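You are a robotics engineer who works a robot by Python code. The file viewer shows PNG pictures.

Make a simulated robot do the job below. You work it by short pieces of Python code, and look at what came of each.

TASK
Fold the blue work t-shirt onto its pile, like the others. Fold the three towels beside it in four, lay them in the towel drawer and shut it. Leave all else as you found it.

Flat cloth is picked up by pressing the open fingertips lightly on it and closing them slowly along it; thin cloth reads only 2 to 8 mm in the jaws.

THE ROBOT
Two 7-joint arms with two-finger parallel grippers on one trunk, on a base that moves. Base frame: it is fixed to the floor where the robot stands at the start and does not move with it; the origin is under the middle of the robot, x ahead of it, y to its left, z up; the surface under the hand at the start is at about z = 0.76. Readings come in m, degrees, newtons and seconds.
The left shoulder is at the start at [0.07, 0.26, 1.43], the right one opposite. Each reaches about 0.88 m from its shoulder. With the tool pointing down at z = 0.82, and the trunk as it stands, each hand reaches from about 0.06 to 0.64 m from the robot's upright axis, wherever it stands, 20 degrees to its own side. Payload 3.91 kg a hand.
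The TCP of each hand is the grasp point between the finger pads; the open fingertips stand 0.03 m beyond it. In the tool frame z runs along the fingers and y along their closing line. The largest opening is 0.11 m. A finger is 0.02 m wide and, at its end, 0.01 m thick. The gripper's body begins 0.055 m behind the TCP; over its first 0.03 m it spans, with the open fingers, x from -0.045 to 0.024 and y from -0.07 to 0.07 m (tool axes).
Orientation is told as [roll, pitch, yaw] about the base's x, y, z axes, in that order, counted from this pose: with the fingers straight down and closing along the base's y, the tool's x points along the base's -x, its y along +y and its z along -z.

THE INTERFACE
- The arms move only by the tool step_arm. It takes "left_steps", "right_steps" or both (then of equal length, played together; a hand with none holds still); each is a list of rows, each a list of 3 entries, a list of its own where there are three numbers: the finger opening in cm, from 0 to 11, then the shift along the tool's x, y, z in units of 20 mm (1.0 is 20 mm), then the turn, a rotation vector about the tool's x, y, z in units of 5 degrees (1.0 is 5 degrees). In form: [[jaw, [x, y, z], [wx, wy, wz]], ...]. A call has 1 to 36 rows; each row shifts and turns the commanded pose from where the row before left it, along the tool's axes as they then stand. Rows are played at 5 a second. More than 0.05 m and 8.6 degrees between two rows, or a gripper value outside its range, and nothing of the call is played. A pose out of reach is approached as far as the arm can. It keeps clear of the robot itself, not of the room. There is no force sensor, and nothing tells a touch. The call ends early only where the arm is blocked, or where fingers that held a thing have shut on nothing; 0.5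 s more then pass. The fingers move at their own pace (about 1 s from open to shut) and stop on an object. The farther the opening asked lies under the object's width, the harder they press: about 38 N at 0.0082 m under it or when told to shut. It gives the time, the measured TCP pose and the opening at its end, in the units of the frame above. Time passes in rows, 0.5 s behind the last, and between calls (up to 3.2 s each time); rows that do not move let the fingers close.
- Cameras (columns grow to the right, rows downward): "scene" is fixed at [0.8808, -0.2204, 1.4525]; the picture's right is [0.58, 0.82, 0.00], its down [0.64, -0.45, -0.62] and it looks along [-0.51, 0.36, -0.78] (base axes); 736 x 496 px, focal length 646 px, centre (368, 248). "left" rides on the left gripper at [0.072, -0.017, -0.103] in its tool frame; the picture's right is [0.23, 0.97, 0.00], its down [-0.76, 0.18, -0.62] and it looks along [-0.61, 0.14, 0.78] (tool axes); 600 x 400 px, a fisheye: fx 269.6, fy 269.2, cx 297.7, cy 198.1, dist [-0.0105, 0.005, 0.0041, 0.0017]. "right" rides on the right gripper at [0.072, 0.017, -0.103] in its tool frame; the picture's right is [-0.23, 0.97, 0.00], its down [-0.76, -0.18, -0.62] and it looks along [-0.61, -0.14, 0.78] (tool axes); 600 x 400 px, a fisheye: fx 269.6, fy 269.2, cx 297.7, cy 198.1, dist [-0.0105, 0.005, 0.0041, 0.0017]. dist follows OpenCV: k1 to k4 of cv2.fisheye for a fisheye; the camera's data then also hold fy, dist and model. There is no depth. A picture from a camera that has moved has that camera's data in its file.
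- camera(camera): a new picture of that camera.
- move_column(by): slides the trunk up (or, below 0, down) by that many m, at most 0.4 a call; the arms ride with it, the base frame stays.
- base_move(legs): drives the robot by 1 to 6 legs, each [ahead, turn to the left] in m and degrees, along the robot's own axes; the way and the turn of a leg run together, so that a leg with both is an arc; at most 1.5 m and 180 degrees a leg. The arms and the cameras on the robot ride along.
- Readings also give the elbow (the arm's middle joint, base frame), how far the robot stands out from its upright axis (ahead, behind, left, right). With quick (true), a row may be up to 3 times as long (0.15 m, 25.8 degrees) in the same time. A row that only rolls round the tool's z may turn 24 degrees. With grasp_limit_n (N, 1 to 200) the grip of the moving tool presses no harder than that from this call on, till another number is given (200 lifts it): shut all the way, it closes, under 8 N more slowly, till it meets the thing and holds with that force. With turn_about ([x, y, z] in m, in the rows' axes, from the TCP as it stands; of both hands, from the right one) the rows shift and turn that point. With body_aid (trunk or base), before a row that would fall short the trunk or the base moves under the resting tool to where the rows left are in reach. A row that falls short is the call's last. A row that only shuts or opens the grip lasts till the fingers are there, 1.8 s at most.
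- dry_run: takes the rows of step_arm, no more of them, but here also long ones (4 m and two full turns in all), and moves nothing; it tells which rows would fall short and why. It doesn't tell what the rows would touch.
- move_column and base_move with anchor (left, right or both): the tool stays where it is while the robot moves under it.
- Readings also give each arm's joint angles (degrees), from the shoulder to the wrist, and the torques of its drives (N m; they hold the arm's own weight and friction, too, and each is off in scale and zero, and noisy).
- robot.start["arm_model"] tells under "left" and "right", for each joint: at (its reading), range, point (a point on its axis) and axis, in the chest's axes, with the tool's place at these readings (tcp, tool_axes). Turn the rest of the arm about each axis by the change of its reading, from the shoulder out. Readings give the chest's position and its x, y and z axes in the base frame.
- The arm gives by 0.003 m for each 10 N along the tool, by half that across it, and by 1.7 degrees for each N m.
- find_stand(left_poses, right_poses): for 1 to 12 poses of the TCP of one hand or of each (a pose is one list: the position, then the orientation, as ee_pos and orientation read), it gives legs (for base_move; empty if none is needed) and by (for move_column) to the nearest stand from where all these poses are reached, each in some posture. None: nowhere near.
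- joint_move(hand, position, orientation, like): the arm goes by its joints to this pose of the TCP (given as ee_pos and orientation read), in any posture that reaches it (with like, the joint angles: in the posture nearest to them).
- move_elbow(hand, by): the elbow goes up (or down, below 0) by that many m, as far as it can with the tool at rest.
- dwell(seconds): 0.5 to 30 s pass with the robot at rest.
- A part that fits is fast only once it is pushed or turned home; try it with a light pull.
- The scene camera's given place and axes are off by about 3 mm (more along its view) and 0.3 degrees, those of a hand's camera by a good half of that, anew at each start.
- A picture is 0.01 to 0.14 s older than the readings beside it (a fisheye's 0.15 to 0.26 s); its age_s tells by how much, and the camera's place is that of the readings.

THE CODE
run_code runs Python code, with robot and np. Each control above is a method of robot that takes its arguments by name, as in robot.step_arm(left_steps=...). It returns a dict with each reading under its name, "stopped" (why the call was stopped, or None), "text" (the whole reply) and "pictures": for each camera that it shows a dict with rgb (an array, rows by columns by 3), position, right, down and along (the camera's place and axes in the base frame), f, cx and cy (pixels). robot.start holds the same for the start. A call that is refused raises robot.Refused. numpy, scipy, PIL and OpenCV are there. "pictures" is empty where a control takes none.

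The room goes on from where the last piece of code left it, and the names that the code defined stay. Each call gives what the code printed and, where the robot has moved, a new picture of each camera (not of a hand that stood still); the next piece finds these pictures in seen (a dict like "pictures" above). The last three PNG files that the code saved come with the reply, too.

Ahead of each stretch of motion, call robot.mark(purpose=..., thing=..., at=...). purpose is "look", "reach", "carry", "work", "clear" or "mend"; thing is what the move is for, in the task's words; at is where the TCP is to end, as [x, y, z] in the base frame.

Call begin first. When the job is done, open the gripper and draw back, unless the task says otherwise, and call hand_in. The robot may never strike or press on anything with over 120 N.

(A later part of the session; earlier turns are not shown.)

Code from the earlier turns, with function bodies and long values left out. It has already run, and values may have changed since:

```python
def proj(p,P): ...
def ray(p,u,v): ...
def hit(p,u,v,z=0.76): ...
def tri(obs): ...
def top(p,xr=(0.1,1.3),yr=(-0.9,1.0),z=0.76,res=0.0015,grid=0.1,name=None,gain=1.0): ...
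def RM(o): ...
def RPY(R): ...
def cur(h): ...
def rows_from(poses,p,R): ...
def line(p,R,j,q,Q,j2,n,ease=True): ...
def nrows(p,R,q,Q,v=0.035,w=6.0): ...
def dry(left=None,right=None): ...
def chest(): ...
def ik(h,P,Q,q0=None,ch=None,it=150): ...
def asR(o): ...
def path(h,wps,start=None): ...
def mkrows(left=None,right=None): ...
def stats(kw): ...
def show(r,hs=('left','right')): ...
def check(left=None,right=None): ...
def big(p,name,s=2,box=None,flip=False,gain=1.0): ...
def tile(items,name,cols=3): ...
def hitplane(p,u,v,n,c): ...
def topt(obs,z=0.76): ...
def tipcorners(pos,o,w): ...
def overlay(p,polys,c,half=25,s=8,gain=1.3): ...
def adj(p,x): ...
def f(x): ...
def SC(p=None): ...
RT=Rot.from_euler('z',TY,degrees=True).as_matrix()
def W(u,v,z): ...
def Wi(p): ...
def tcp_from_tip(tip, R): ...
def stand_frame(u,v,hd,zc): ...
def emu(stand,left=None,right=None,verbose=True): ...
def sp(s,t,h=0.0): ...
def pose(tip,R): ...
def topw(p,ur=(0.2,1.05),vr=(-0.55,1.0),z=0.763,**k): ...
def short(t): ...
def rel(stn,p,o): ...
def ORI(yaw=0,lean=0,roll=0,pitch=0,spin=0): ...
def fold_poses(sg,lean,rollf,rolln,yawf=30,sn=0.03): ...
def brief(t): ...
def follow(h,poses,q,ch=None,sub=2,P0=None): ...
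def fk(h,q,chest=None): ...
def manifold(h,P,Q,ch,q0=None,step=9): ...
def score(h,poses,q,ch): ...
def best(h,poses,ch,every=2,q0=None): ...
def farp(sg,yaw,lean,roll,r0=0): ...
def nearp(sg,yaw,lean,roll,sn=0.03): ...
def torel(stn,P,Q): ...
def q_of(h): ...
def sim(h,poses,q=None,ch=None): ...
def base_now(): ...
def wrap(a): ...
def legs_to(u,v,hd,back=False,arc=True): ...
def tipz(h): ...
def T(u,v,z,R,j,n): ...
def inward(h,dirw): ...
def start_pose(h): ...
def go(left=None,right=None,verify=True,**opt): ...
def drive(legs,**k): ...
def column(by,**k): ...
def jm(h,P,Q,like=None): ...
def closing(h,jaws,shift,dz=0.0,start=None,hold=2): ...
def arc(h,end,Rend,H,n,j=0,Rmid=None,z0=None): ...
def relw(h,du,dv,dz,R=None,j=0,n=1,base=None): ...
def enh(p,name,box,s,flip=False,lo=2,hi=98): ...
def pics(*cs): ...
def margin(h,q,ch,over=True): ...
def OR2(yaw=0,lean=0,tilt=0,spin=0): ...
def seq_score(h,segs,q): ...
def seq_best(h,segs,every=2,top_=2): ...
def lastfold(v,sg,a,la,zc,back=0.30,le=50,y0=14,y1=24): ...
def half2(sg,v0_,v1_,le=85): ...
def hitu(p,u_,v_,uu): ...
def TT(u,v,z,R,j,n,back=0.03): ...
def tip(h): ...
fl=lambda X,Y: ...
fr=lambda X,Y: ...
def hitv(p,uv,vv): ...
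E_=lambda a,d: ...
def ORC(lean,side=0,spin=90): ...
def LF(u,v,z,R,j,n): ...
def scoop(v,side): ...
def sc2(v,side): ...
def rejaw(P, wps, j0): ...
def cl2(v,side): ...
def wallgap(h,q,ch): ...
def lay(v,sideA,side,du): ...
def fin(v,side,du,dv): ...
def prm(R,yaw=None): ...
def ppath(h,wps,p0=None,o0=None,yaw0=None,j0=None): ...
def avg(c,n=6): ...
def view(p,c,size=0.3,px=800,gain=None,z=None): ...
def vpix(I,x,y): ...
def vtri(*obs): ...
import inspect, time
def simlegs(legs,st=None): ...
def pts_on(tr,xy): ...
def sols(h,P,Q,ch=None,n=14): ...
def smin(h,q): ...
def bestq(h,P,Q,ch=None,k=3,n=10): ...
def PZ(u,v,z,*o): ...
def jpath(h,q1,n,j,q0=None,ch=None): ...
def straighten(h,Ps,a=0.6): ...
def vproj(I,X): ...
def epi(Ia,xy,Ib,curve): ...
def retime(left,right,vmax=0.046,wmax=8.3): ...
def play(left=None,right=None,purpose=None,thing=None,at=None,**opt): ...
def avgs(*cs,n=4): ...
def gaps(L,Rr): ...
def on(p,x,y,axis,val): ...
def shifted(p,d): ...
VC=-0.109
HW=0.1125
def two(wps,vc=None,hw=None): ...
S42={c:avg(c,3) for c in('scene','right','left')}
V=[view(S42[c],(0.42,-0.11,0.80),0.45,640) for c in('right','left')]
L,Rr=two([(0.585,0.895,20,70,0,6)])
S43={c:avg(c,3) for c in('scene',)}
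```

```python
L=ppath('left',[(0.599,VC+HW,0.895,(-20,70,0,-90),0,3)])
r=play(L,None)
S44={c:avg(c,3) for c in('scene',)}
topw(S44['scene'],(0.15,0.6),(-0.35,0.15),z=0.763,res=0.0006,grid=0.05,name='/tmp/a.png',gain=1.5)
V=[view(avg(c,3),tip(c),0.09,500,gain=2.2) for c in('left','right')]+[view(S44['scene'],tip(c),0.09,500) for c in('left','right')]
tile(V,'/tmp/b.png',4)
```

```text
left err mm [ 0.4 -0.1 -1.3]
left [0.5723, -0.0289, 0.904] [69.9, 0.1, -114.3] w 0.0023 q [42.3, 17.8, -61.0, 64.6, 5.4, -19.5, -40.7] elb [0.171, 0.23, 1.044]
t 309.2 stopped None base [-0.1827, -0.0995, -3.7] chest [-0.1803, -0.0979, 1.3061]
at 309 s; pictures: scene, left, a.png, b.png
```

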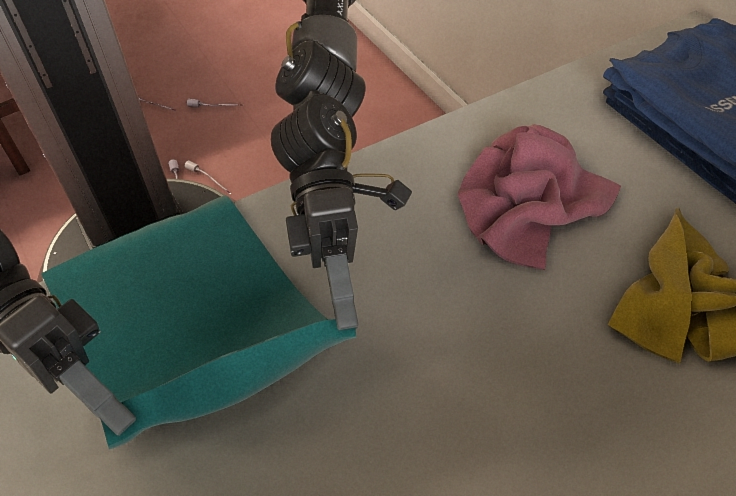

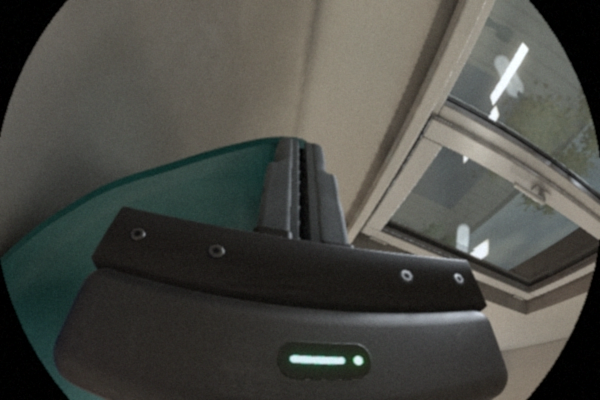

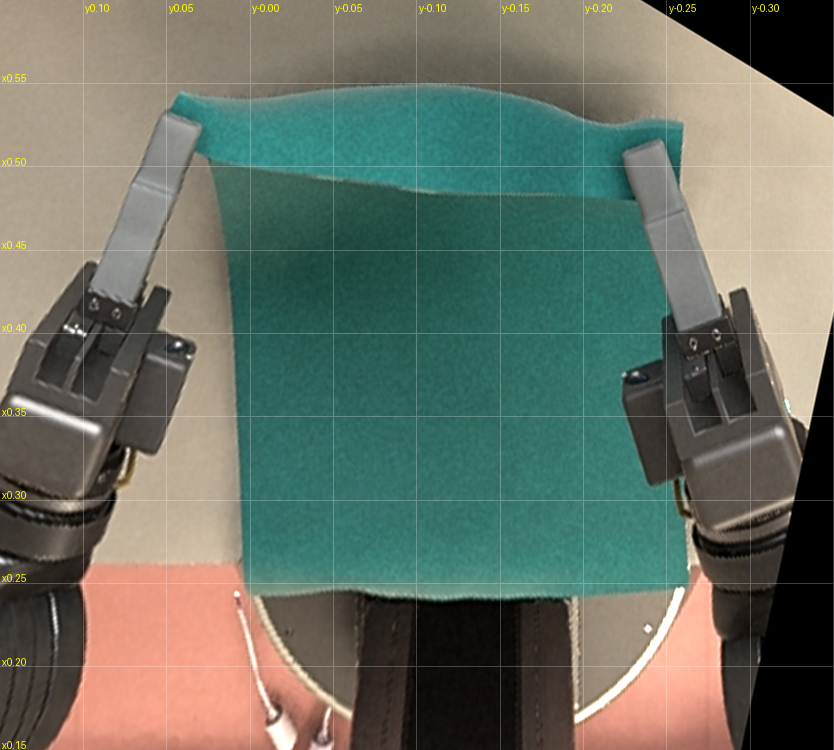

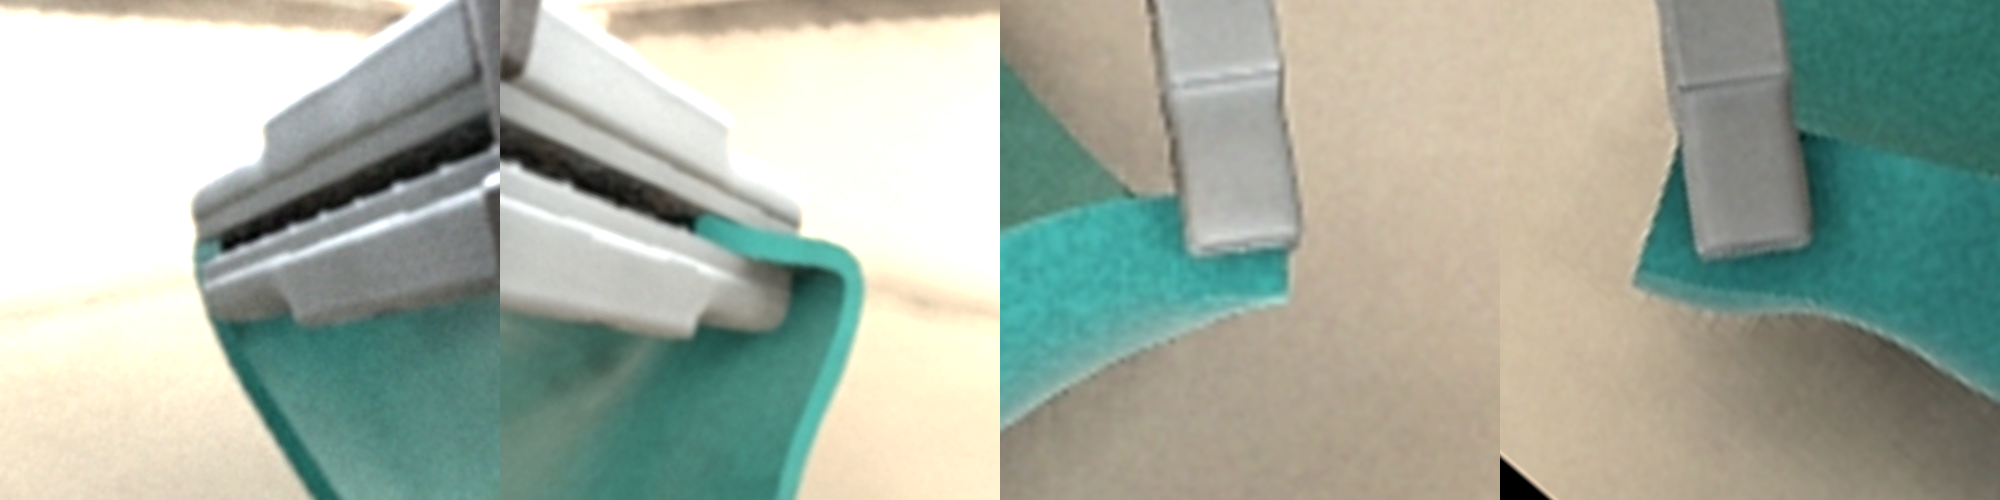

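```python
def halfback(h,uf,vf,u_apex,z_apex,v0):
    s=1 if h=='left' else -1
    o=lambda lean,yaw=21:(-s*yaw,lean,0,-s*90)
    vm=lambda a:v0+(vf-v0)*a
    return ppath(h,[(u_apex+0.06,vm(0.2),z_apex-0.012,o(72),0,4),(u_apex-0.01,vm(0.5),z_apex,o(75),0,4),((u_apex+uf)/2-0.012,vm(0.85),0.762+(z_apex-0.762)*0.64,o(80),0,6),(uf+0.018,vf,0.803,o(84),0,6),(uf,vf,0.779,o(84),0,4),
       (uf,vf,0.783,o(82),1.4,3),(uf-0.012,vf+s*0.004,0.787,o(78),1.4,2),(uf-0.05,vf+s*0.018,0.80,o(76),1.4,4)])
L=halfback('left',0.243,-0.012,0.452,0.952,VC+HW);Rr=halfback('right',0.257,-0.240,0.452,0.945,VC-HW)
sim('left',L);sim('right',Rr);print(gaps(L,Rr))
if check(L,Rr): r=play(L,Rr,'work','teal towel')
S45={c:avg(c,3) for c in('scene','left','right')}
topw(S45['scene'],(0.15,0.6),(-0.35,0.15),z=0.766,res=0.0006,grid=0.05,name='/tmp/a.png',gain=1.5)
```

```text
left margin 28.9 wrcol at 32 / 33 end [ -4.5  30.8 -76.4 102.9  53.7  -5.7 -73.5] elbow [-0.102  0.326  0.966] min elbow z 0.948
right margin 22.9 j2 at 0 / 33 end [-28.3  16.1 -24.6 105.8   7.9   2.  -86.2] elbow [-0.283 -0.445  0.969] min elbow z 0.933
[0.225 0.225 0.226 0.226 0.226 0.226 0.226 0.227 0.227 0.227 0.227 0.227 0.228 0.228 0.228 0.228 0.228 0.228 0.228 0.228 0.228 0.228 0.228 0.228 0.228 0.228
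 0.228 0.231 0.236 0.242 0.248 0.256 0.264]
{'left_steps': (33, np.float64(0.0276), np.float64(2.0)), 'right_steps': (33, np.float64(0.0225), np.float64(2.0))}
every row is in reach
left err mm [-0.8 -0.  -0.6]
right err mm [ 0.3 -0.4 -0.5]
left [0.1658, 0.0042, 0.8067] [75.9, 0.1, -115.3] w 0.0144 q [-4.0, 31.0, -77.3, 103.2, 54.4, -6.1, -73.5] elb [-0.099, 0.327, 0.965]
right [0.16, -0.2813, 0.8068] [-76.2, -0.1, 107.0] w 0.0137 q [-28.4, 16.0, -24.0, 105.9, 7.1, 2.2, -86.2] elb [-0.283, -0.444, 0.968]
t 316.3 stopped None base [-0.1827, -0.0995, -3.7] chest [-0.1807, -0.0979, 1.3048]
at 316 s; pictures: scene, right, left, a.png
```

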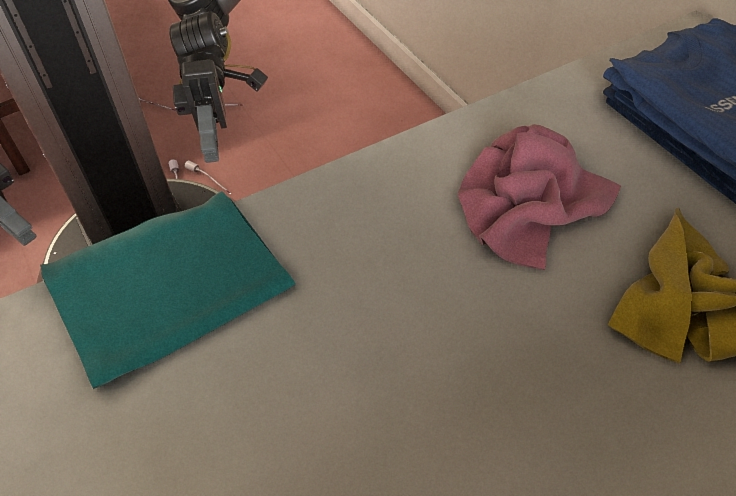

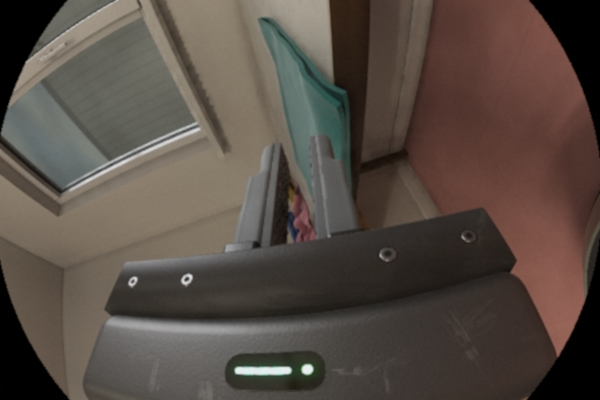

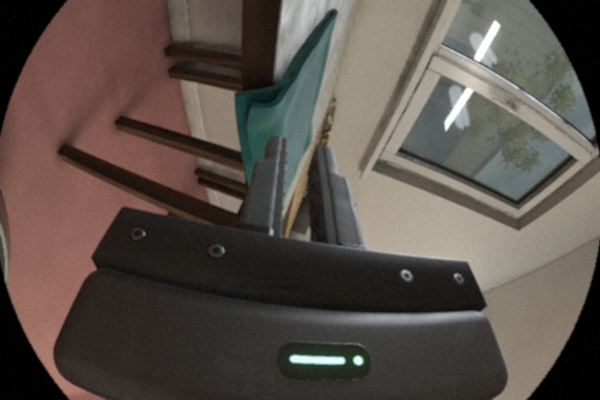

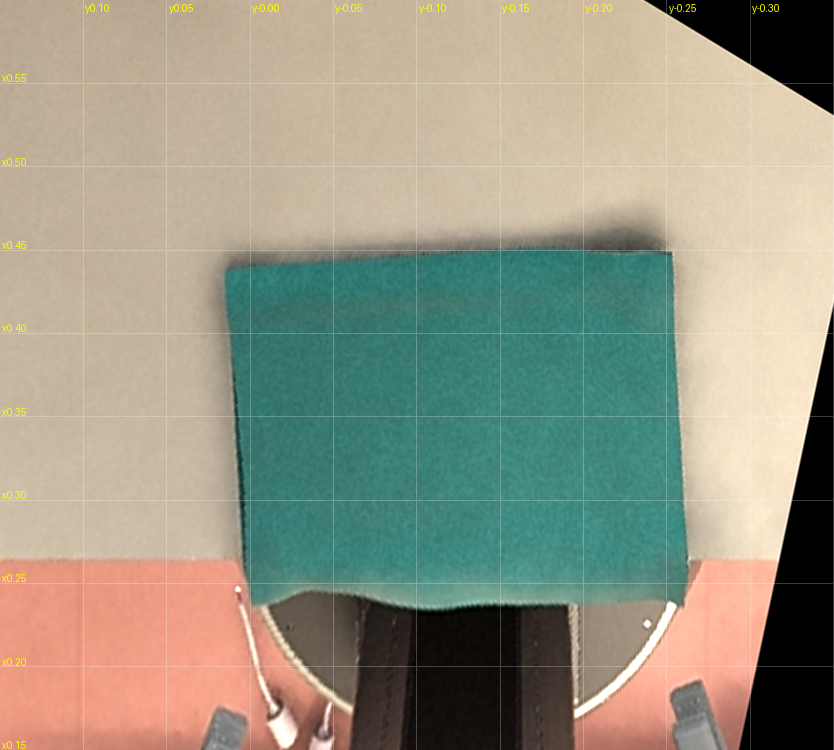

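```python
V=[view(S45['left'],(0.25,-0.02,0.755),0.16,700,gain=2.0),view(S45['right'],(0.25,-0.24,0.755),0.16,700,gain=2.0)]
tile(V,'/tmp/a.png',2)
print(Wi(S45['left']['position']),Wi(S45['right']['position']))
```

```text
[0.0948 0.1219 0.8155] [ 0.1088 -0.3738  0.814 ]
at 316 s; pictures: a.png
```

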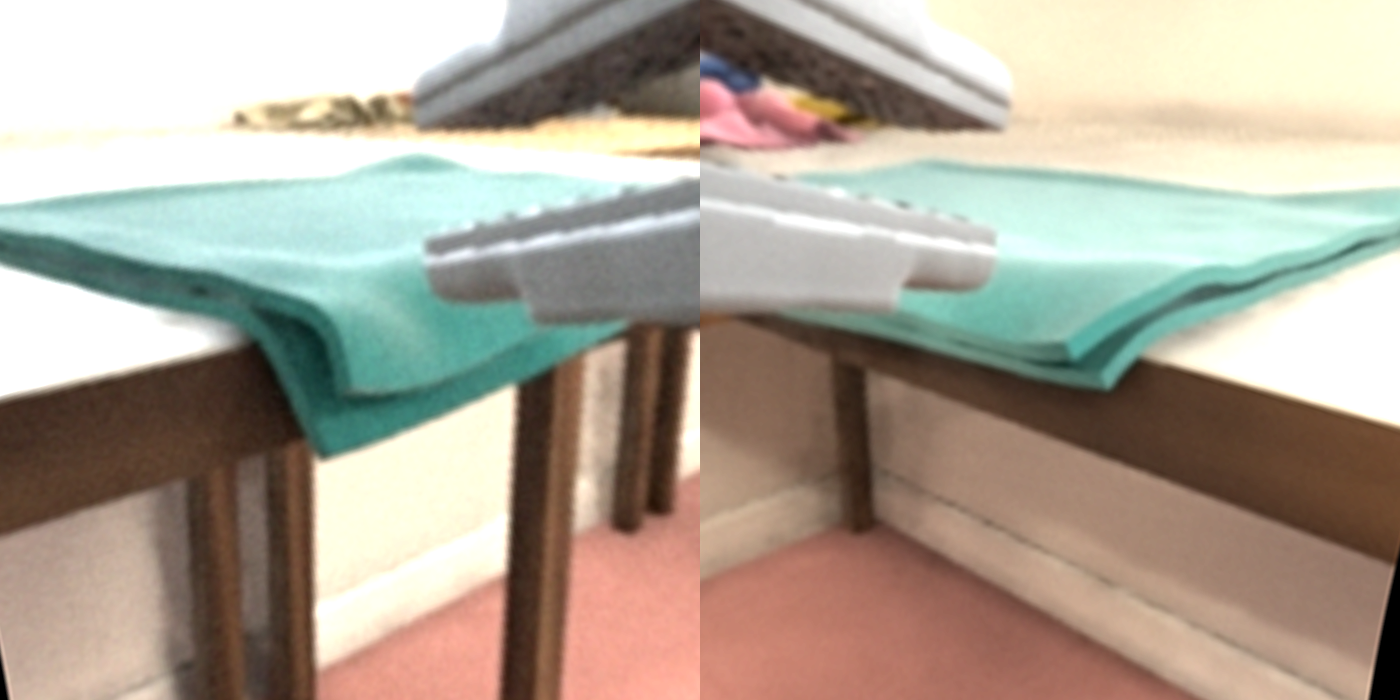

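```python
Vl,Vr=V
print('edge L',on(*vpix(Vl,5,398),2,0.76),on(*vpix(Vl,235,344),2,0.76),'edge R',on(*vpix(Vr,445,360),2,0.76),on(*vpix(Vr,690,425),2,0.76))
print('face bottom',on(*vpix(Vl,5,530),0,0.259),on(*vpix(Vr,690,558),0,0.259))
print('low corner L',on(*vpix(Vl,323,457),1,0.001),'top corner L',on(*vpix(Vl,345,392),1,-0.002),'bend',on(*vpix(Vl,255,335),1,0.002))
print('low corner R',on(*vpix(Vr,408,390),1,-0.263),'top corner R',on(*vpix(Vr,370,358),1,-0.261),'bend',on(*vpix(Vr,440,357),1,-0.262))
def near_path(s,v0,v1,ut,y0,y1,H=0.112,n=18,z0=0.764,z1=0.776):
    """s=+1: left hand folds left->right. returns param list"""
    out=[]
    for i in range(n+1):
        a=i/n;f=0.5*a+0.25-0.25*np.cos(np.pi*a)
        z=z0+(z1-z0)*f+H*(0.55*(1-abs(2*f-1)**1.3)+0.45*np.sin(np.pi*f)**0.8)
        out.append((ut,v0+(v1-v0)*f,z,(s*(y0+(y1-y0)*f),88,0,s*(90-180*f))))
    return out
def far_path(s,p0,p1,yaw,lean,t1=40,H=0.112,n=18,z0=0.761,z1=0.776):
    out=[]
    for i in range(n+1):
        a=i/n;f=0.5*a+0.25-0.25*np.cos(np.pi*a)
        z=z0+(z1-z0)*f+H*(0.55*(1-abs(2*f-1)**1.3)+0.45*np.sin(np.pi*f)**0.8)
        out.append((p0[0]+(p1[0]-p0[0])*f,p0[1]+(p1[1]-p0[1])*f,z,(yaw,lean,s*t1*f,0)))
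    return out
PP=lambda ps,j=0:[(*PZ(*p[:3],*p[3]),j) for p in ps]
for zc in(1.305,):
  for hd in(0.4,6,12):
    ch=stand_frame(-0.173,-0.111,hd,zc)
    for y0,y1 in((15,-25),(20,-35)):
        b=best('left',PP(near_path(1,-0.014,-0.248,0.255,y0,y1)),ch);print(hd,'L',y0,y1,b[:3],b[3][0][0] if b[3] else None,b[3][-1][0] if b[3] else None)
    for yaw,lean in((0,10),(10,25)):
        b=best('right',PP(far_path(1,(0.40,0.0),(0.41,-0.245),yaw,lean)),ch);print(hd,'R',yaw,lean,b[:3],b[3][0][0] if b[3] else None,b[3][-1][0] if b[3] else None)
```

```text
edge L [0.256 0.058 0.76 ] [0.257 0.007 0.76 ] edge R [ 0.246 -0.27   0.76 ] [ 0.245 -0.321  0.76 ]
face bottom [0.259 0.059 0.733] [ 0.259 -0.319  0.729]
low corner L [0.235 0.001 0.739] top corner L [ 0.232 -0.002  0.753] bend [0.256 0.002 0.761]
low corner R [ 0.243 -0.263  0.752] top corner R [ 0.234 -0.261  0.761] bend [ 0.255 -0.262  0.757]
0.4 L 15 -25 (np.float64(5.0), 'j2', 18) [ -6.9 -10.3 -48.5  57.5  69.7  20.8 112.2] [ 11.8 -11.  -96.7  43.3  66.2  -0.3 -51. ]
0.4 L 20 -35 (np.float64(1.0), 'j2', 0) [ -4.8 -15.  -46.3  50.4  74.8  21.8 115.7] [  17.4   -3.9 -103.5   52.2   61.2   -1.5  -48.4]
0.4 R 0 10 (-99, 'nosol', 0) None None
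0.4 R 10 25 (np.float64(4.1), 'j2', 0) [ 45.4 -11.9 -69.   49.  -33.8 -59.1  91. ] [ 26.2  18.5 -18.8  67.1 -61.7 -22.3  76.8]
6 L 15 -25 (np.float64(1.686963735057817), 'elbcol', 0) [ -8.8 -13.7 -41.8  58.6  57.5  27.8 104.1] [ 10.9 -14.  -95.   40.3  60.9   4.8 -52.2]
6 L 20 -35 (np.float64(-0.10000000000000142), 'j2', 0) [  0.6 -16.1 -60.3  39.4  81.   12.8 124. ] [  21.6   -9.  -117.2   45.    63.4   -7.7  -38.5]
6 R 0 10 (np.float64(-1.3999999999999986), 'j2', 0) [ 57.1 -17.4 -68.   23.4 -56.2 -44.1 114.6] [ 34.   31.8 -41.   69.6 -58.2  -8.7 102.1]
6 R 10 25 (np.float64(7.699999999999999), 'j2', 0) [ 61.1  -8.3 -99.9  53.3 -50.5 -39.4 137.4] [ 48.3  42.8 -86.9  81.2 -18.4   0.8 116.8]
12 L 15 -25 (np.float64(-1.3000000000000007), 'j2', 18) [-10.3 -16.8 -36.3  58.8  44.7  32.8  95.2] [  9.7 -17.3 -92.9  36.8  55.1  10.6 -54.2]
12 L 20 -35 (np.float64(-3.3999999999999986), 'j2', 0) [  1.5 -19.4 -60.9  34.2  77.6  16.4 124.5] [  22.2  -13.5 -122.9   39.    61.    -7.3  -33.3]
12 R 0 10 (np.float64(8.4), 'j2', 0) [ 60.7  -7.6 -84.4  38.7 -64.6 -32.6 139.4] [ 37.5  45.8 -62.2  80.  -40.2   0.3 117.2]
12 R 10 25 (np.float64(17.5), 'j2', 0) [ 55.1   1.5 -85.7  62.3 -53.1 -51.2 132.4] [ 33.5  48.8 -65.9  85.9 -24.7  -2.9 110.5]
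at 316 s; pictures: none, as the robot has not moved
```

```python
t0=time.time();res_=[]
NP=PP(near_path(1,-0.014,-0.248,0.253,10,-20,n=8));FP=PP(far_path(1,(0.40,0.0),(0.41,-0.245),0,15,n=8))
for u in(-0.17,-0.11):
  for v in(-0.11,-0.18,-0.25,-0.32):
    for hd in(0,12,24,36):
      for zc in(1.305,):
        ch=stand_frame(u,v,hd,zc)
        b=best('right',FP,ch,every=4)
        if b[0]<3:continue
        a=best('left',NP,ch,every=4)
        res_.append((round(min(a[0],b[0]),1),u,v,hd,zc,a[:3],b[:3]))
for x in sorted(res_,reverse=True)[:12]:print(x)
print(time.time()-t0)
```

```text
(np.float64(-5.3), -0.17, -0.11, 12, 1.305, (np.float64(-5.300000000000001), 'j2', 8), (np.float64(10.8), 'j2', 0))
7.479710578918457
at 316 s; pictures: none, as the robot has not moved
```

```python
print(base_now(), tip('left'), tip('right'))
def best2(h,poses,ch,every=3,n=5):
    S=sols(h,poses[0][0],poses[0][1],ch,n)
    S=[q for q in S if q[0]<75]
    if not S:return (-99,'nosol',0,None)
    return max((score(h,poses,q,ch) for q in S[::every]),key=lambda x:min(x[0],25)-0.02*x[3][0][0][1])
t0=time.time();res_=[]
for u,v,hd in((-0.17,-0.11,0),(-0.17,-0.11,8),(-0.12,-0.11,4),(-0.12,-0.2,15),(-0.12,-0.27,25),(-0.08,-0.27,25),(-0.08,-0.33,35),(-0.05,-0.33,40)):
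  for zc in(1.305,1.22):
        ch=stand_frame(u,v,hd,zc)
        b=best2('right',FP,ch);a=best2('left',NP,ch)
        print(u,v,hd,zc,'L',round(a[0],1),a[1:3],'R',round(b[0],1),b[1:3])
print(time.time()-t0)
```

```text
(np.float64(-0.17304470653566442), np.float64(-0.1108712295412375), np.float64(0.40421932346161293), np.float64(1.3048)) [0.1922 0.0059 0.7994] [ 0.2073 -0.2583  0.7996]
-0.17 -0.11 0 1.305 L 0.5 ('j2', 8) R -4.8 ('j2', 0)
-0.17 -0.11 0 1.22 L 9.6 ('j2', 8) R -3.0 ('j2', 0)
-0.17 -0.11 8 1.305 L -3.9 ('j2', 8) R 4.2 ('j2', 0)
-0.17 -0.11 8 1.22 L 6.2 ('j2', 8) R -6.2 ('cam', 6)
-0.12 -0.11 4 1.305 L 0.4 ('j2', 8) R 3.3 ('j5', 3)
-0.12 -0.11 4 1.22 L 8.9 ('j2', 8) R -7.9 ('cam', 6)
-0.12 -0.2 15 1.305 L 13.9 ('j2', 8) R 1.0 ('j5', 2)
-0.12 -0.2 15 1.22 L 19.8 ('j2', 8) R -5.7 ('cam', 6)
-0.12 -0.27 25 1.305 L 20.9 ('j2', 8) R -6.8 ('reach', 4)
-0.12 -0.27 25 1.22 L 25.1 ('j5', 3) R -3.4 ('cam', 6)
-0.08 -0.27 25 1.305 L 23.1 ('wrcol', 8) R -10.3 ('reach', 4)
-0.08 -0.27 25 1.22 L 20.9 ('j4', 4) R -5.4 ('j2', 8)
-0.08 -0.33 35 1.305 L 27.6 ('j2', 8) R -12.3 ('reach', 4)
-0.08 -0.33 35 1.22 L 23.0 ('j4', 4) R -5.2 ('j2', 8)
-0.05 -0.33 40 1.305 L 27.0 ('wrcol', 8) R -13.6 ('reach', 8)
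-0.05 -0.33 40 1.22 L 21.5 ('j4', 4) R -6.6 ('reach', 3)
12.299211502075195
at 316 s; pictures: none, as the robot has not moved
```

```python
t0=time.time()
for u,v,hd,zc in((-0.173,-0.111,8,1.24),(-0.173,-0.111,4,1.24),(-0.14,-0.16,12,1.28),(-0.12,-0.2,15,1.305),(-0.12,-0.2,15,1.36)):
    ch=stand_frame(u,v,hd,zc);a=best2('left',NP,ch);print(u,v,hd,zc,'L',round(a[0],1),a[1:3])
    for yaw,lean,t1 in((0,30,25),(10,30,25),(10,30,40),(15,38,30)):
        b=best2('right',PP(far_path(1,(0.40,0.0),(0.41,-0.245),yaw,lean,t1,n=8)),ch)
        print('    R',yaw,lean,t1,round(b[0],1),b[1:3],b[3][0][0] if b[3] else None,b[3][-1][0] if b[3] else None)
print(time.time()-t0)
```

```text
-0.173 -0.111 8 1.24 L 5.0 ('j2', 8)
    R 0 30 25 -7.6 ('reach', 8) [ 26.  -22.  -42.4  64.6  66.2 -66.4 -12.7] [ 23.7 -22.   21.9  99.8  83.  -89.5 -88.4]
    R 10 30 25 -6.0 ('j2', 0) [ 22.4 -22.  -36.1  70.7  60.2 -65.1 -23.7] [ 25.3 -20.2  24.   95.2  81.6 -94.8 -96.6]
    R 10 30 40 14.0 ('j5', 2) [ 63.3  -1.9 -91.8  70.1 -62.1 -51.5 147. ] [ 41.6  50.4 -71.9  96.4 -23.1 -10.3 117. ]
    R 15 38 30 18.5 ('j5', 3) [ 59.9   3.  -93.2  78.4 -48.5 -60.5 134.1] [ 40.6  50.2 -73.4 101.5 -18.8 -22.9 108.2]
-0.173 -0.111 4 1.24 L 6.8 ('j2', 8)
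    R 0 30 25 1.0 ('j7', 2) [  70.4  -13.9 -107.    59.6  -62.5  -39.6  165.2] [ 47.8  41.2 -74.9 100.6 -33.8 -37.1 125.4]
    R 10 30 25 -6.2 ('reach', 8) [ 24.  -22.  -41.4  67.2  52.6 -67.  -14.1] [ 27.3 -22.   21.7  91.2  83.  -93.4 -98.3]
    R 10 30 40 1.0 ('j5', 3) [ 47.6  -4.4 -66.6  68.  -49.9 -69.3 109.4] [ 25.3  34.  -32.6  90.1 -50.6 -18.4  99.7]
    R 15 38 30 14.3 ('j2', 0) [ 61.1  -1.7 -95.8  74.1 -45.9 -57.4 131.5] [ 45.7  45.4 -77.8  98.2 -20.1 -21.7 108.7]
-0.14 -0.16 12 1.28 L 10.0 ('elbcol', 0)
    R 0 30 25 9.7 ('j2', 5) [ 40.7  -4.9 -66.5  66.4 -33.2 -79.2 108.8] [  1.6   3.2   6.1 104.1 -49.6 -62.3  66.2]
    R 10 30 25 1.0 ('j5', 3) [ 51.2  -3.2 -80.7  66.1 -53.  -64.3 131.6] [ 33.7  45.1 -67.  103.8 -27.2 -37.  112.2]
    R 10 30 40 2.0 ('j5', 3) [ 49.7  -2.9 -78.3  66.5 -51.4 -66.1 127.9] [ 13.9  39.2 -35.6  98.1 -34.9 -21.5 100.3]
    R 15 38 30 16.5 ('j5', 5) [ 42.7   2.7 -81.   76.3 -17.6 -71.7  95.5] [  1.1  11.7   3.7 100.4 -54.2 -42.9  66.3]
-0.12 -0.2 15 1.305 L 13.9 ('j2', 8)
    R 0 30 25 8.1 ('j2', 0) [ 37.4  -7.9 -69.5  61.3 -11.9 -78.3  93.9] [ -1.8  12.7 -12.3 104.8 -28.  -57.8  68.4]
    R 10 30 25 9.3 ('j2', 6) [ 38.2  -4.6 -70.1  65.3 -19.6 -73.9  93. ] [ -0.4  -2.2  12.1 101.3 -53.1 -60.2  54.5]
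    R 10 30 40 10.2 ('j5', 4) [ 41.4  -4.8 -73.   63.8 -29.8 -71.9 105.3] [ -0.2  10.1   5.7  95.7 -57.6 -37.4  73.8]
    R 15 38 30 14.9 ('j2', 0) [ 39.1  -1.1 -82.5  69.9  -2.9 -71.1  85.2] [ -0.9  23.2 -18.3 101.9 -30.5 -38.1  71.4]
-0.12 -0.2 15 1.36 L 4.1 ('j2', 8)
    R 0 30 25 4.3 ('j2', 0) [ 40.5 -11.7 -78.6  45.5 -17.9 -65.5 107.1] [ 19.9  35.5 -63.4  95.2  -6.2 -44.2  99.5]
    R 10 30 25 8.2 ('j2', 0) [ 40.8  -7.8 -80.3  51.3 -19.4 -61.9 101.4] [ 15.2  34.3 -50.8  93.4 -18.3 -37.3  90.1]
    R 10 30 40 8.2 ('j2', 0) [ 40.8  -7.8 -80.3  51.3 -19.4 -61.9 101.4] [ 13.   36.4 -48.8  88.1 -17.1 -16.7  94.6]
    R 15 38 30 11.2 ('j2', 0) [ 36.9  -4.8 -86.   56.6   2.9 -61.3  83.4] [ 14.7  37.1 -58.   92.   -4.3 -26.4  86. ]
9.148221492767334
at 316 s; pictures: none, as the robot has not moved
```

```python
def pinch_pose(c,o,j,side):
    """c: table-frame place of the lowest corner of the INNER finger's pad; side: table-frame direction from the outer to the inner finger"""
    R=OR2(*o);s=np.sign(R[:,1]@(RT@np.asarray(side,float)));x=R[:,0]
    off=0.03*R[:,2]+s*j/200*R[:,1]-(0.01*x*np.sign(x[2]) if abs(x[2])>0.02 else 0)
    return W(*c)-off,R
def tipof(P,R): return Wi(P+0.03*R[:,2])
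def second_fold(vL,vR,far0,far1,yaw=15,lean=38,t0=-6,t1=30,ut=0.250,y0=10,y1=-20,H=0.095,n=22,spin=180):
    """vL,vR: near corners; far0/far1: (u,v) of the side edges at the far pinch"""
    oR=(yaw,lean,t0,spin);c=np.array([far0[0],far0[1]-0.026,0.763])
    # approach
    oL=(y0,88,0,90)
    appL=[(0.185,vL-0.026,0.765,(y0-6,86,0,70),4.4,16),(0.205,vL-0.024,0.754,oL,4.4,5),(ut,vL-0.017,0.753,oL,4.4,6)]
    pre=tipof(*pinch_pose(c+[0,0,0.03],oR,3.2,(0,-1,0)));on_=tipof(*pinch_pose(c,oR,3.2,(0,-1,0)))
    appR=[(0.26,vR+0.02,0.875,(20,66,0,115),3.2,7),(pre[0]-0.02,pre[1]-0.05,0.85,(yaw,lean+4,t0/2,spin-12),3.2,10),(*pre,oR,3.2,5),(*on_,oR,3.2,5)]
    js=[2.6,2.0,1.4,0.8,0,0,0]
    clR=[(*pinch_pose(c,oR,max(j,1.1),(0,-1,0)),j) for j in js]
    clL=[(*PZ(ut,vL-0.017,z,*oL),j) for z,j in zip([0.756,0.759,0.761,0.763,0.764,0.764,0.764],[3.6,2.8,2.0,1.4,0,0,0])]
    a=tipof(*clR[-1][:2]);oE=(yaw,lean,t1,spin);b=tipof(*pinch_pose((far1[0],far1[1]+0.020,0.771),oE,1.1,(0,-1,0)))
    fL=[];fR=[]
    for i in range(1,n+1):
        t=i/n;f=0.5*t+0.25-0.25*np.cos(np.pi*t);hh=H*(0.55*(1-abs(2*f-1)**1.3)+0.45*max(np.sin(np.pi*f),0)**0.8)
        fL.append((*PZ(ut+0.002*f,vL-0.017+(vR+0.017-vL+0.017)*f,0.764+0.018*f+hh,y0+(y1-y0)*f,88,0,90-180*f),0))
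        p=a+(b-a)*f;fR.append((*PZ(p[0],p[1],p[2]+hh,yaw,lean,t0+(t1-t0)*f,spin),0))
    return appL,appR,clL,clR,fL,fR
appL,appR,clL,clR,fL,fR=second_fold(0.001,-0.262,(0.412,0.013),(0.420,-0.255))
c,C=chest()
for dz in(-0.045,-0.07):
    ch=(c+[0,0,dz],C);print('dz',dz)
    for h,app,rest in(('left',appL,clL+fL),('right',appR,clR+fR)):
        p,R=start_pose(h);A=ppath(h,app,p0=tipof(p,R)+[0,0,dz],o0=prm(R))
        q=sim(h,A,q_of(h),ch);q=sim(h,rest,q,ch)
```

```text
dz -0.045
left margin 2.3 elbcol at 22 / 27 end [-15.9  -7.4 -40.   78.4  51.   22.3  94.5] elbow [-0.177  0.094  0.895] min elbow z 0.895
left margin 3.0 elbcol at 0 / 29 end [  5.7  -8.1 -82.7  64.3  61.6   2.  -72.9] elbow [-0.059  0.07   0.892] min elbow z 0.883
right margin 0.0 j2 at 26 / 27 end [  28.4  -16.   -57.7   62.2   33.2  -62.9 -168.8] elbow [ 0.064 -0.245  0.954] min elbow z 0.883
right margin -10.9 reach at 24 / 29 end [  22.6  -19.    41.6   81.6  -67.9  -70.5 -154.2] elbow [ 0.04  -0.269  0.932] min elbow z 0.916
dz -0.07
left margin 5.2 elbcol at 24 / 27 end [-15.9  -5.  -44.4  84.7  54.3  17.6  92.1] elbow [-0.178  0.108  0.868] min elbow z 0.868
left margin 5.7 elbcol at 0 / 29 end [  5.8  -6.5 -82.8  71.9  61.6  -1.3 -78. ] elbow [-0.057  0.081  0.865] min elbow z 0.858
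right margin 1.0 j7 at 10 / 27 end [  29.9  -15.   -59.6   66.7   35.2  -67.9 -169.6] elbow [ 0.072 -0.251  0.932] min elbow z 0.859
right margin -13.7 reach at 25 / 29 end [  25.3  -19.7   44.3   84.   -78.3  -73.9 -144.7] elbow [ 0.054 -0.267  0.916] min elbow z 0.896
at 316 s; pictures: none, as the robot has not moved
```

```python
def elbow_to(h,q,dz):
    p,R,pts,_=fk(h,q);z0=pts[3][2];I_=(np.zeros(3),np.eye(3));q=np.array(q,float)
    for i in range(120):
        p1,R1,pts,axs=fk(h,q)
        if (pts[3][2]-z0-dz)*np.sign(dz)>=0:break
        n=np.linalg.svd(np.r_[np.cross(axs,p1-pts).T,axs.T])[2][-1]
        s=np.sign((fk(h,q+n)[2][3][2]-pts[3][2])*dz)
        q=ik(h,p,R,q0=q+2*s*n,ch=I_,it=6)[0]
    return q
def trial(st,spin,eL,eR,yaw=15,lean=38,t1=30,y0=10,y1=-20):
    appL,appR,clL,clR,fL,fR=second_fold(0.001,-0.262,(0.412,0.013),(0.420,-0.255),yaw=yaw,lean=lean,t1=t1,spin=spin,y0=y0,y1=y1,n=10)
    if spin==0: appR[0]=appR[0][:3]+((20,66,0,65),)+appR[0][4:];appR[1]=appR[1][:3]+(appR[1][3][:3]+(12,),)+appR[1][4:]
    ch=stand_frame(*st);out=[]
    for h,app,rest,e in(('left',appL,clL[-1:]+fL,eL),('right',appR,clR[-1:]+fR,eR)):
        if e is None:continue
        q=q_of(h);q=elbow_to(h,q,e) if e else q
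        p,R,_,_=fk(h,q);p=ch[1]@p+ch[0];R=ch[1]@R
        A=ppath(h,app,p0=tipof(p,R),o0=prm(R))
        m,k,i,o=score(h,A[::2]+rest,q,ch);out.append(f'{h[0]} {m:.1f} {k}@{i} {o[13][0].round()} {o[-1][0].round()}')
    print(st,spin,eL,eR,' | '.join(out))
t0=time.time()
for st in((-0.173,-0.111,0.4,1.25),(-0.173,-0.111,6,1.25)):
    trial(st,180,0.05,0.06);trial(st,180,0.1,0.12);trial(st,0,None,0.06);trial(st,0,None,0.12)
for st in((-0.12,-0.2,15,1.305),(-0.13,-0.22,18,1.28)):
    trial(st,180,0,0);trial(st,0,None,0);trial(st,0,None,0.06);trial(st,180,None,0.06)
print(time.time()-t0)
```

```text
(-0.173, -0.111, 0.4, 1.25) 180 0.05 0.06 l 1.0 j5@0 [ -3.   1. -69.  74.  79.   4. 108.] [  14.   -8. -101.   63.   74.  -12.  -65.] | r -11.6 reach@22 [  31.  -13.  -62.   65.   27.  -67. -159.] [  24.  -20.   43.   83.  -72.  -72. -151.]
(-0.173, -0.111, 0.4, 1.25) 180 0.1 0.12 l 1.0 j5@0 [ -3.   1. -69.  74.  79.   4. 108.] [  14.   -8. -101.   63.   74.  -12.  -65.] | r -11.6 reach@22 [  31.  -13.  -62.   65.   27.  -67. -159.] [  24.  -20.   43.   83.  -72.  -72. -151.]
(-0.173, -0.111, 0.4, 1.25) 0 None 0.06 r -6.0 j2@13 [ 24. -22. -48.  62.  44. -58.  -9.] [ 23. -18.  40.  82. -72. -70.  32.]
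(-0.173, -0.111, 0.4, 1.25) 0 None 0.12 r -6.0 j2@13 [ 24. -22. -48.  62.  44. -58.  -9.] [ 23. -18.  40.  82. -72. -70.  32.]
(-0.173, -0.111, 6, 1.25) 180 0.05 0.06 l 1.0 j5@0 [  0.   0. -75.  70.  79.   1. 109.] [  17.  -11. -108.   58.   73.  -16.  -60.] | r -12.8 reach@22 [  28.  -10.  -58.   70.   39.  -68. -170.] [  28.  -22.   61.   86.  -83.  -78. -151.]
(-0.173, -0.111, 6, 1.25) 180 0.1 0.12 l 1.0 j5@0 [  0.   0. -75.  70.  79.   1. 109.] [  17.  -11. -108.   58.   73.  -16.  -60.] | r -12.8 reach@22 [  28.  -10.  -58.   70.   39.  -68. -170.] [  28.  -22.   61.   86.  -83.  -78. -151.]
(-0.173, -0.111, 6, 1.25) 0 None 0.06 r -6.0 j2@10 [ 21. -22. -39.  67.  52. -55. -22.] [ 28. -22.  61.  86. -83. -78.  29.]
(-0.173, -0.111, 6, 1.25) 0 None 0.12 r -6.0 j2@10 [ 21. -22. -39.  67.  52. -55. -22.] [ 28. -22.  61.  86. -83. -78.  29.]
(-0.12, -0.2, 15, 1.305) 180 0 0 l 12.5 elbcol@13 [-16.   0. -41.  73.  40.  27. 100.] [  3.  -1. -89.  65.  55.  10. -68.] | r -8.2 reach@7 [  26.  -15.  -63.   58.   45.  -62. -162.] [   4.  -19.   36.   97.  -58.  -59. -151.]
(-0.12, -0.2, 15, 1.305) 0 None 0 r -12.9 elbcol@5 [ 21. -22. -47.  55.  52. -50.  -2.] [  4. -19.  36.  97. -58. -59.  29.]
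(-0.12, -0.2, 15, 1.305) 0 None 0.06 r -6.0 j2@9 [ 21. -22. -47.  55.  52. -50.  -2.] [  4. -19.  36.  97. -58. -59.  29.]
(-0.12, -0.2, 15, 1.305) 180 None 0.06 r -8.2 reach@7 [  26.  -15.  -63.   58.   45.  -62. -162.] [   4.  -19.   36.   97.  -58.  -59. -151.]
(-0.13, -0.22, 18, 1.28) 180 0 0 l 17.5 elbcol@13 [-14.   4. -45.  80.  39.  20.  98.] [  6.   3. -90.  74.  51.   5. -72.] | r -11.6 reach@6 [  29.  -15.  -62.   59.   49.  -66. -165.] [   6.  -20.   38.  101.  -61.  -62. -146.]
(-0.13, -0.22, 18, 1.28) 0 None 0 r -14.0 elbcol@5 [ 24. -22. -47.  56.  57. -54.  -4.] [  6. -20.  38. 101. -61. -62.  34.]
(-0.13, -0.22, 18, 1.28) 0 None 0.06 r -6.0 j2@8 [ 24. -22. -47.  56.  57. -54.  -4.] [  6. -20.  38. 101. -61. -62.  34.]
(-0.13, -0.22, 18, 1.28) 180 None 0.06 r -11.6 reach@6 [  29.  -15.  -62.   59.   49.  -66. -165.] [   6.  -20.   38.  101.  -61.  -62. -146.]
4.301537752151489
at 316 s; pictures: none, as the robot has not moved
```

```python
def trial2(st,spin,via,yaw=15,lean=38,t1=35,ret=False,n=10):
    appL,appR,clL,clR,fL,fR=second_fold(0.001,-0.262,(0.412,0.013),(0.420,-0.255),yaw=yaw,lean=lean,t1=t1,spin=spin,n=n)
    y1,l1,y2,l2,tt=via;s0=90
    appR[0]=(0.28,-0.21,0.875,(y1,l1,0,s0+(spin-s0)*0.2),3.2,7);appR[1]=(0.39,-0.05,0.85,(y2,l2,tt,s0+(spin-s0)*0.6),3.2,9);appR[2]=appR[2][:5]+(8,)
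    ch=stand_frame(*st);h='right';q=q_of(h)
    p,R,_,_=fk(h,q);p=ch[1]@p+ch[0];R=ch[1]@R
    A=ppath(h,appR,p0=tipof(p,R),o0=prm(R))
    m,k,i,o=score(h,A[1::2]+clR[-1:]+fR,q,ch)
    return round(m,1),k,i,o[14][0].round(),o[-1][0].round()
t0=time.time();out=[]
for st in((-0.173,-0.111,0.4,1.25),(-0.173,-0.111,6,1.25)):
  for spin in(180,):
    for via in((35,55,50,35,0),(45,60,70,40,0),(30,50,20,20,25),(40,45,60,25,0),(50,70,75,50,0),(25,40,15,10,30),(45,45,80,30,0)):
        print(st,spin,via,trial2(st,spin,via))
print(time.time()-t0)
```

```text
(-0.173, -0.111, 0.4, 1.25) 180 (35, 55, 50, 35, 0) (np.float64(8.1), 'j2', 13, array([ 54.,  -6., -85.,  65., -37., -64., -75.]), array([ 34.,  33., -51.,  87., -36., -18., -84.]))
(-0.173, -0.111, 0.4, 1.25) 180 (45, 60, 70, 40, 0) (np.float64(8.9), 'j2', 13, array([ 50.,  -6., -80.,  66., -31., -67., -85.]), array([ 26.,  26., -33.,  86., -46., -24., -94.]))
(-0.173, -0.111, 0.4, 1.25) 180 (30, 50, 20, 20, 25) (np.float64(2.2), 'j5', 4, array([ 61.,  -9., -96.,  63., -45., -56., -57.]), array([ 48.,  38., -79.,  88., -20., -13., -71.]))
(-0.173, -0.111, 0.4, 1.25) 180 (40, 45, 60, 25, 0) (np.float64(5.6), 'j5', 5, array([ 57.,  -8., -90.,  64., -42., -60., -66.]), array([ 41.,  36., -66.,  88., -28., -15., -77.]))
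(-0.173, -0.111, 0.4, 1.25) 180 (50, 70, 75, 50, 0) (np.float64(9.3), 'j2', 13, array([ 47.,  -5., -77.,  67., -25., -68., -94.]), array([  22.,   17.,  -15.,   84.,  -57.,  -31., -104.]))
(-0.173, -0.111, 0.4, 1.25) 180 (25, 40, 15, 10, 30) (-15.1, 'reach', 22, array([  29.,  -14.,  -59.,   66.,   32.,  -66., -167.]), array([  27.,  -19.,   49.,   78.,  -79.,  -72., -146.]))
(-0.173, -0.111, 0.4, 1.25) 180 (45, 45, 80, 30, 0) (np.float64(8.2), 'j2', 13, array([ 54.,  -6., -85.,  65., -37., -64., -75.]), array([ 34.,  33., -50.,  87., -36., -18., -85.]))
(-0.173, -0.111, 6, 1.25) 180 (35, 55, 50, 35, 0) (np.float64(9.1), 'j4', 2, array([ 54.,  -0., -84.,  71., -43., -66., -66.]), array([ 31.,  41., -52.,  93., -30., -18., -80.]))
(-0.173, -0.111, 6, 1.25) 180 (45, 60, 70, 40, 0) (np.float64(12.2), 'j4', 2, array([ 49.,   1., -78.,  73., -34., -70., -81.]), array([ 19.,  29., -23.,  91., -48., -26., -94.]))
(-0.173, -0.111, 6, 1.25) 180 (30, 50, 20, 20, 25) (np.float64(7.8), 'j4', 2, array([  66.,   -5., -103.,   69.,  -52.,  -54.,  -40.]), array([ 54.,  46., -94.,  94.,  -8., -14., -64.]))
(-0.173, -0.111, 6, 1.25) 180 (40, 45, 60, 25, 0) (np.float64(7.3), 'j5', 5, array([ 58.,  -1., -90.,  70., -48., -63., -57.]), array([ 39.,  44., -68.,  93., -22., -16., -73.]))
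(-0.173, -0.111, 6, 1.25) 180 (50, 70, 75, 50, 0) (np.float64(8.6), 'j5', 19, array([ 46.,   1., -74.,  74., -26., -72., -92.]), array([  15.,   13.,    3.,   88.,  -65.,  -37., -108.]))
(-0.173, -0.111, 6, 1.25) 180 (25, 40, 15, 10, 30) (-16.1, 'reach', 22, array([  30.,   -7.,  -60.,   73.,   34.,  -71., -164.]), array([  32.,  -22.,   69.,   82.,  -83.,  -80., -155.]))
(-0.173, -0.111, 6, 1.25) 180 (45, 45, 80, 30, 0) (np.float64(8.5), 'j4', 2, array([ 53.,  -0., -83.,  72., -42., -67., -68.]), array([ 29.,  40., -48.,  93., -33., -19., -82.]))
1.2824416160583496
at 316 s; pictures: none, as the robot has not moved
```

```python
def handpts(h,P,R,j=0):
    sg=-1 if h=='left' else 1;pts=[]
    for z in(-0.055,-0.085,-0.12):
        for x in(-0.045,-0.01,0.024):
            for y in(-0.07,-0.035,0,0.035,0.07): pts.append((x,y*(1 if z>-0.1 else 0.75),z))
    for d in((0.022,0,0),(0,0.022,0),(0,-0.022,0),(0,0,0.022),(0,0,-0.022),(-0.03,0,0)): pts.append((0.072+d[0],sg*0.017+d[1],-0.11+d[2]))
    for z in(-0.15,-0.19,-0.23):
        for a in np.arange(0,6.28,0.785): pts.append((0.045*np.cos(a),0.045*np.sin(a),z))
    nb=len(pts)
    for s in(-1,1):
        for z in(0.03,0.0,-0.03):
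            for x in(-0.01,0.01):
                for t in(0,0.01 if z>0.01 else 0.015): pts.append((x,s*(j/200+t),z))
    return (np.array(pts)@R.T+P)@RT,nb
def clear(L=None,Rr=None,ue=0.256):
    for h,t in(('left',L),('right',Rr)):
        if t is None:continue
        b=[];f=[]
        for P,R,j in t:
            X,nb=handpts(h,P,R,j);d=np.where(X[:,0]>ue,X[:,2]-0.76,np.where(X[:,2]<0.76,ue-X[:,0],np.hypot(ue-X[:,0],X[:,2]-0.76)));b.append(d[:nb].min());f.append(d[nb:].min())
        print(h,'body-table',round(min(b),3),'@',int(np.argmin(b)),'finger-table',round(min(f),4),'@',int(np.argmin(f)))
    if L is not None and Rr is not None:
        n=max(len(L),len(Rr));L=L+[L[-1]]*(n-len(L));Rr=Rr+[Rr[-1]]*(n-len(Rr))
        d=[np.linalg.norm(handpts('left',*a)[0][:,None]-handpts('right',*b)[0][None],axis=2).min() for a,b in zip(L,Rr)];print('hand-hand',round(min(d),3),'@',int(np.argmin(d)))
print(np.allclose(np.array([0.3,0.2,0.9])@RT,Wi(np.array([0.3,0.2,0.9]))))
robot.mark(purpose='reach',thing='teal towel',at=[float(a) for a in W(0.22,-0.02,0.755)])
r=column(-0.055)
appL,appR,clL,clR,fL,fR=second_fold(0.001,-0.262,(0.412,0.013),(0.420,-0.255),t1=35)
appR[0]=(0.27,-0.215,0.875,(35,58,0,108),3.2,8);appR[1]=(0.39,-0.05,0.85,(50,35,0,144),3.2,9);appR[2]=appR[2][:5]+(8,)
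appR=[(0.208,-0.255,0.795,(24,72,0,95),3.2,3)]+appR
appL[0]=appL[0][:5]+(22,)
AL=ppath('left',appL);AR=ppath('right',appR);print(len(AL),len(AR))
clear(AL,AR);clear(clL+fL,clR+fR)
sim('left',AL+clL+fL);sim('right',AR+clR+fR)
a,b=retime(AL,AR);print(len(a));ok=check(a[:36],b[:36])
```

```text
True
chest z 1.2501 stopped None
33 33
left body-table 0.085 @ 32 finger-table 0.005 @ 32
right body-table 0.039 @ 32 finger-table -0.0014 @ 32
hand-hand 0.071 @ 32
left body-table 0.077 @ 28 finger-table 0.0045 @ 3
right body-table 0.011 @ 28 finger-table -0.0008 @ 0
hand-hand 0.071 @ 0
left margin 4.0 elbcol at 27 / 62 end [  6.4  -7.4 -84.   67.   62.6  -0.2 -74.2] elbow [-0.055  0.075  0.882] min elbow z 0.873
right margin 8.1 j2 at 32 / 62 end [ 33.2  32.4 -49.4  86.8 -36.8 -18.6 -85.1] elbow [ 0.058 -0.558  0.983] min elbow z 0.908
41
{'left_steps': (36, np.float64(0.0062), np.float64(8.1)), 'right_steps': (36, np.float64(0.0293), np.float64(6.9))}
every row is in reach
at 318 s; pictures: scene, right, left
```

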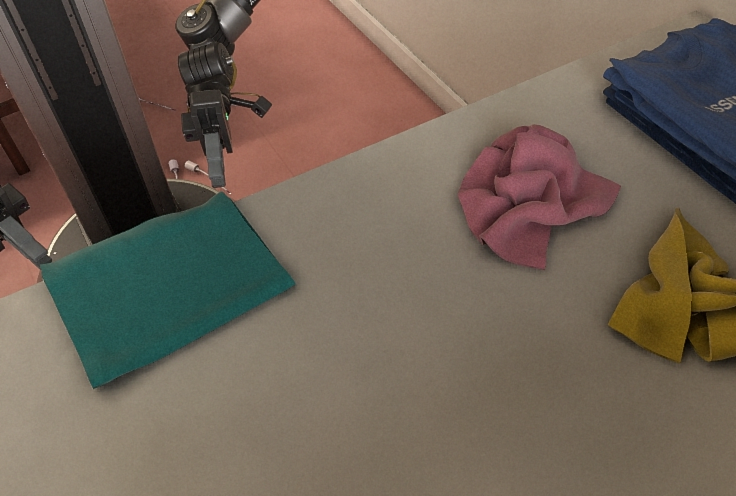

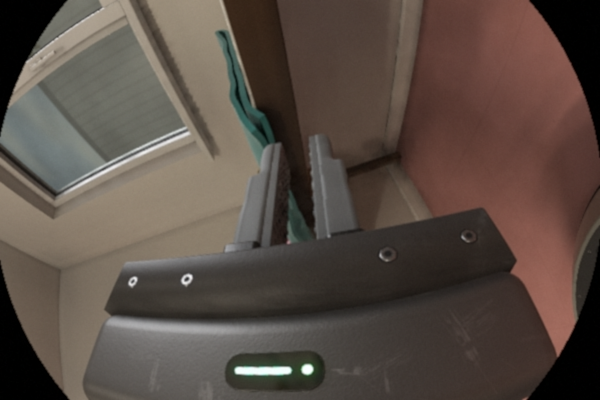

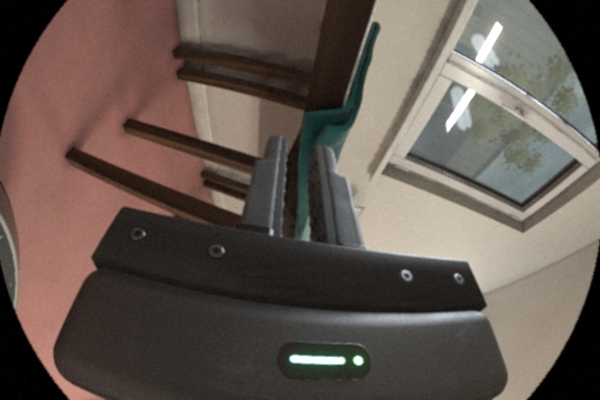

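```python
S46={c:avg(c,3) for c in('left','right')}
V2=[view(S46['left'],(0.25,-0.02,0.755),0.16,700,gain=2.0),view(S46['right'],(0.25,-0.24,0.755),0.16,700,gain=2.0)]
from PIL import ImageDraw
def mark_pts(I,pts,col=(255,0,0)):
    D=ImageDraw.Draw(I)
    for X in pts:
        x,y=vproj(I,X);D.ellipse([x-2,y-2,x+2,y+2],fill=col)
Vl,Vr=V
out=[]
for I,vs in((V2[0],np.arange(0.01,0.09,0.01)),(V2[1],np.arange(-0.34,-0.265,0.01)),(Vl,np.arange(0.01,0.09,0.01)),(Vr,np.arange(-0.34,-0.265,0.01))):
    J_=I.copy();J_.info['geo']=I.info['geo'];mark_pts(J_,[(0.256,v,z) for v in vs for z in(0.76,0.73)]);out.append(J_)
tile(out,'/tmp/a.png',2)
```

```text
at 318 s; pictures: a.png
```

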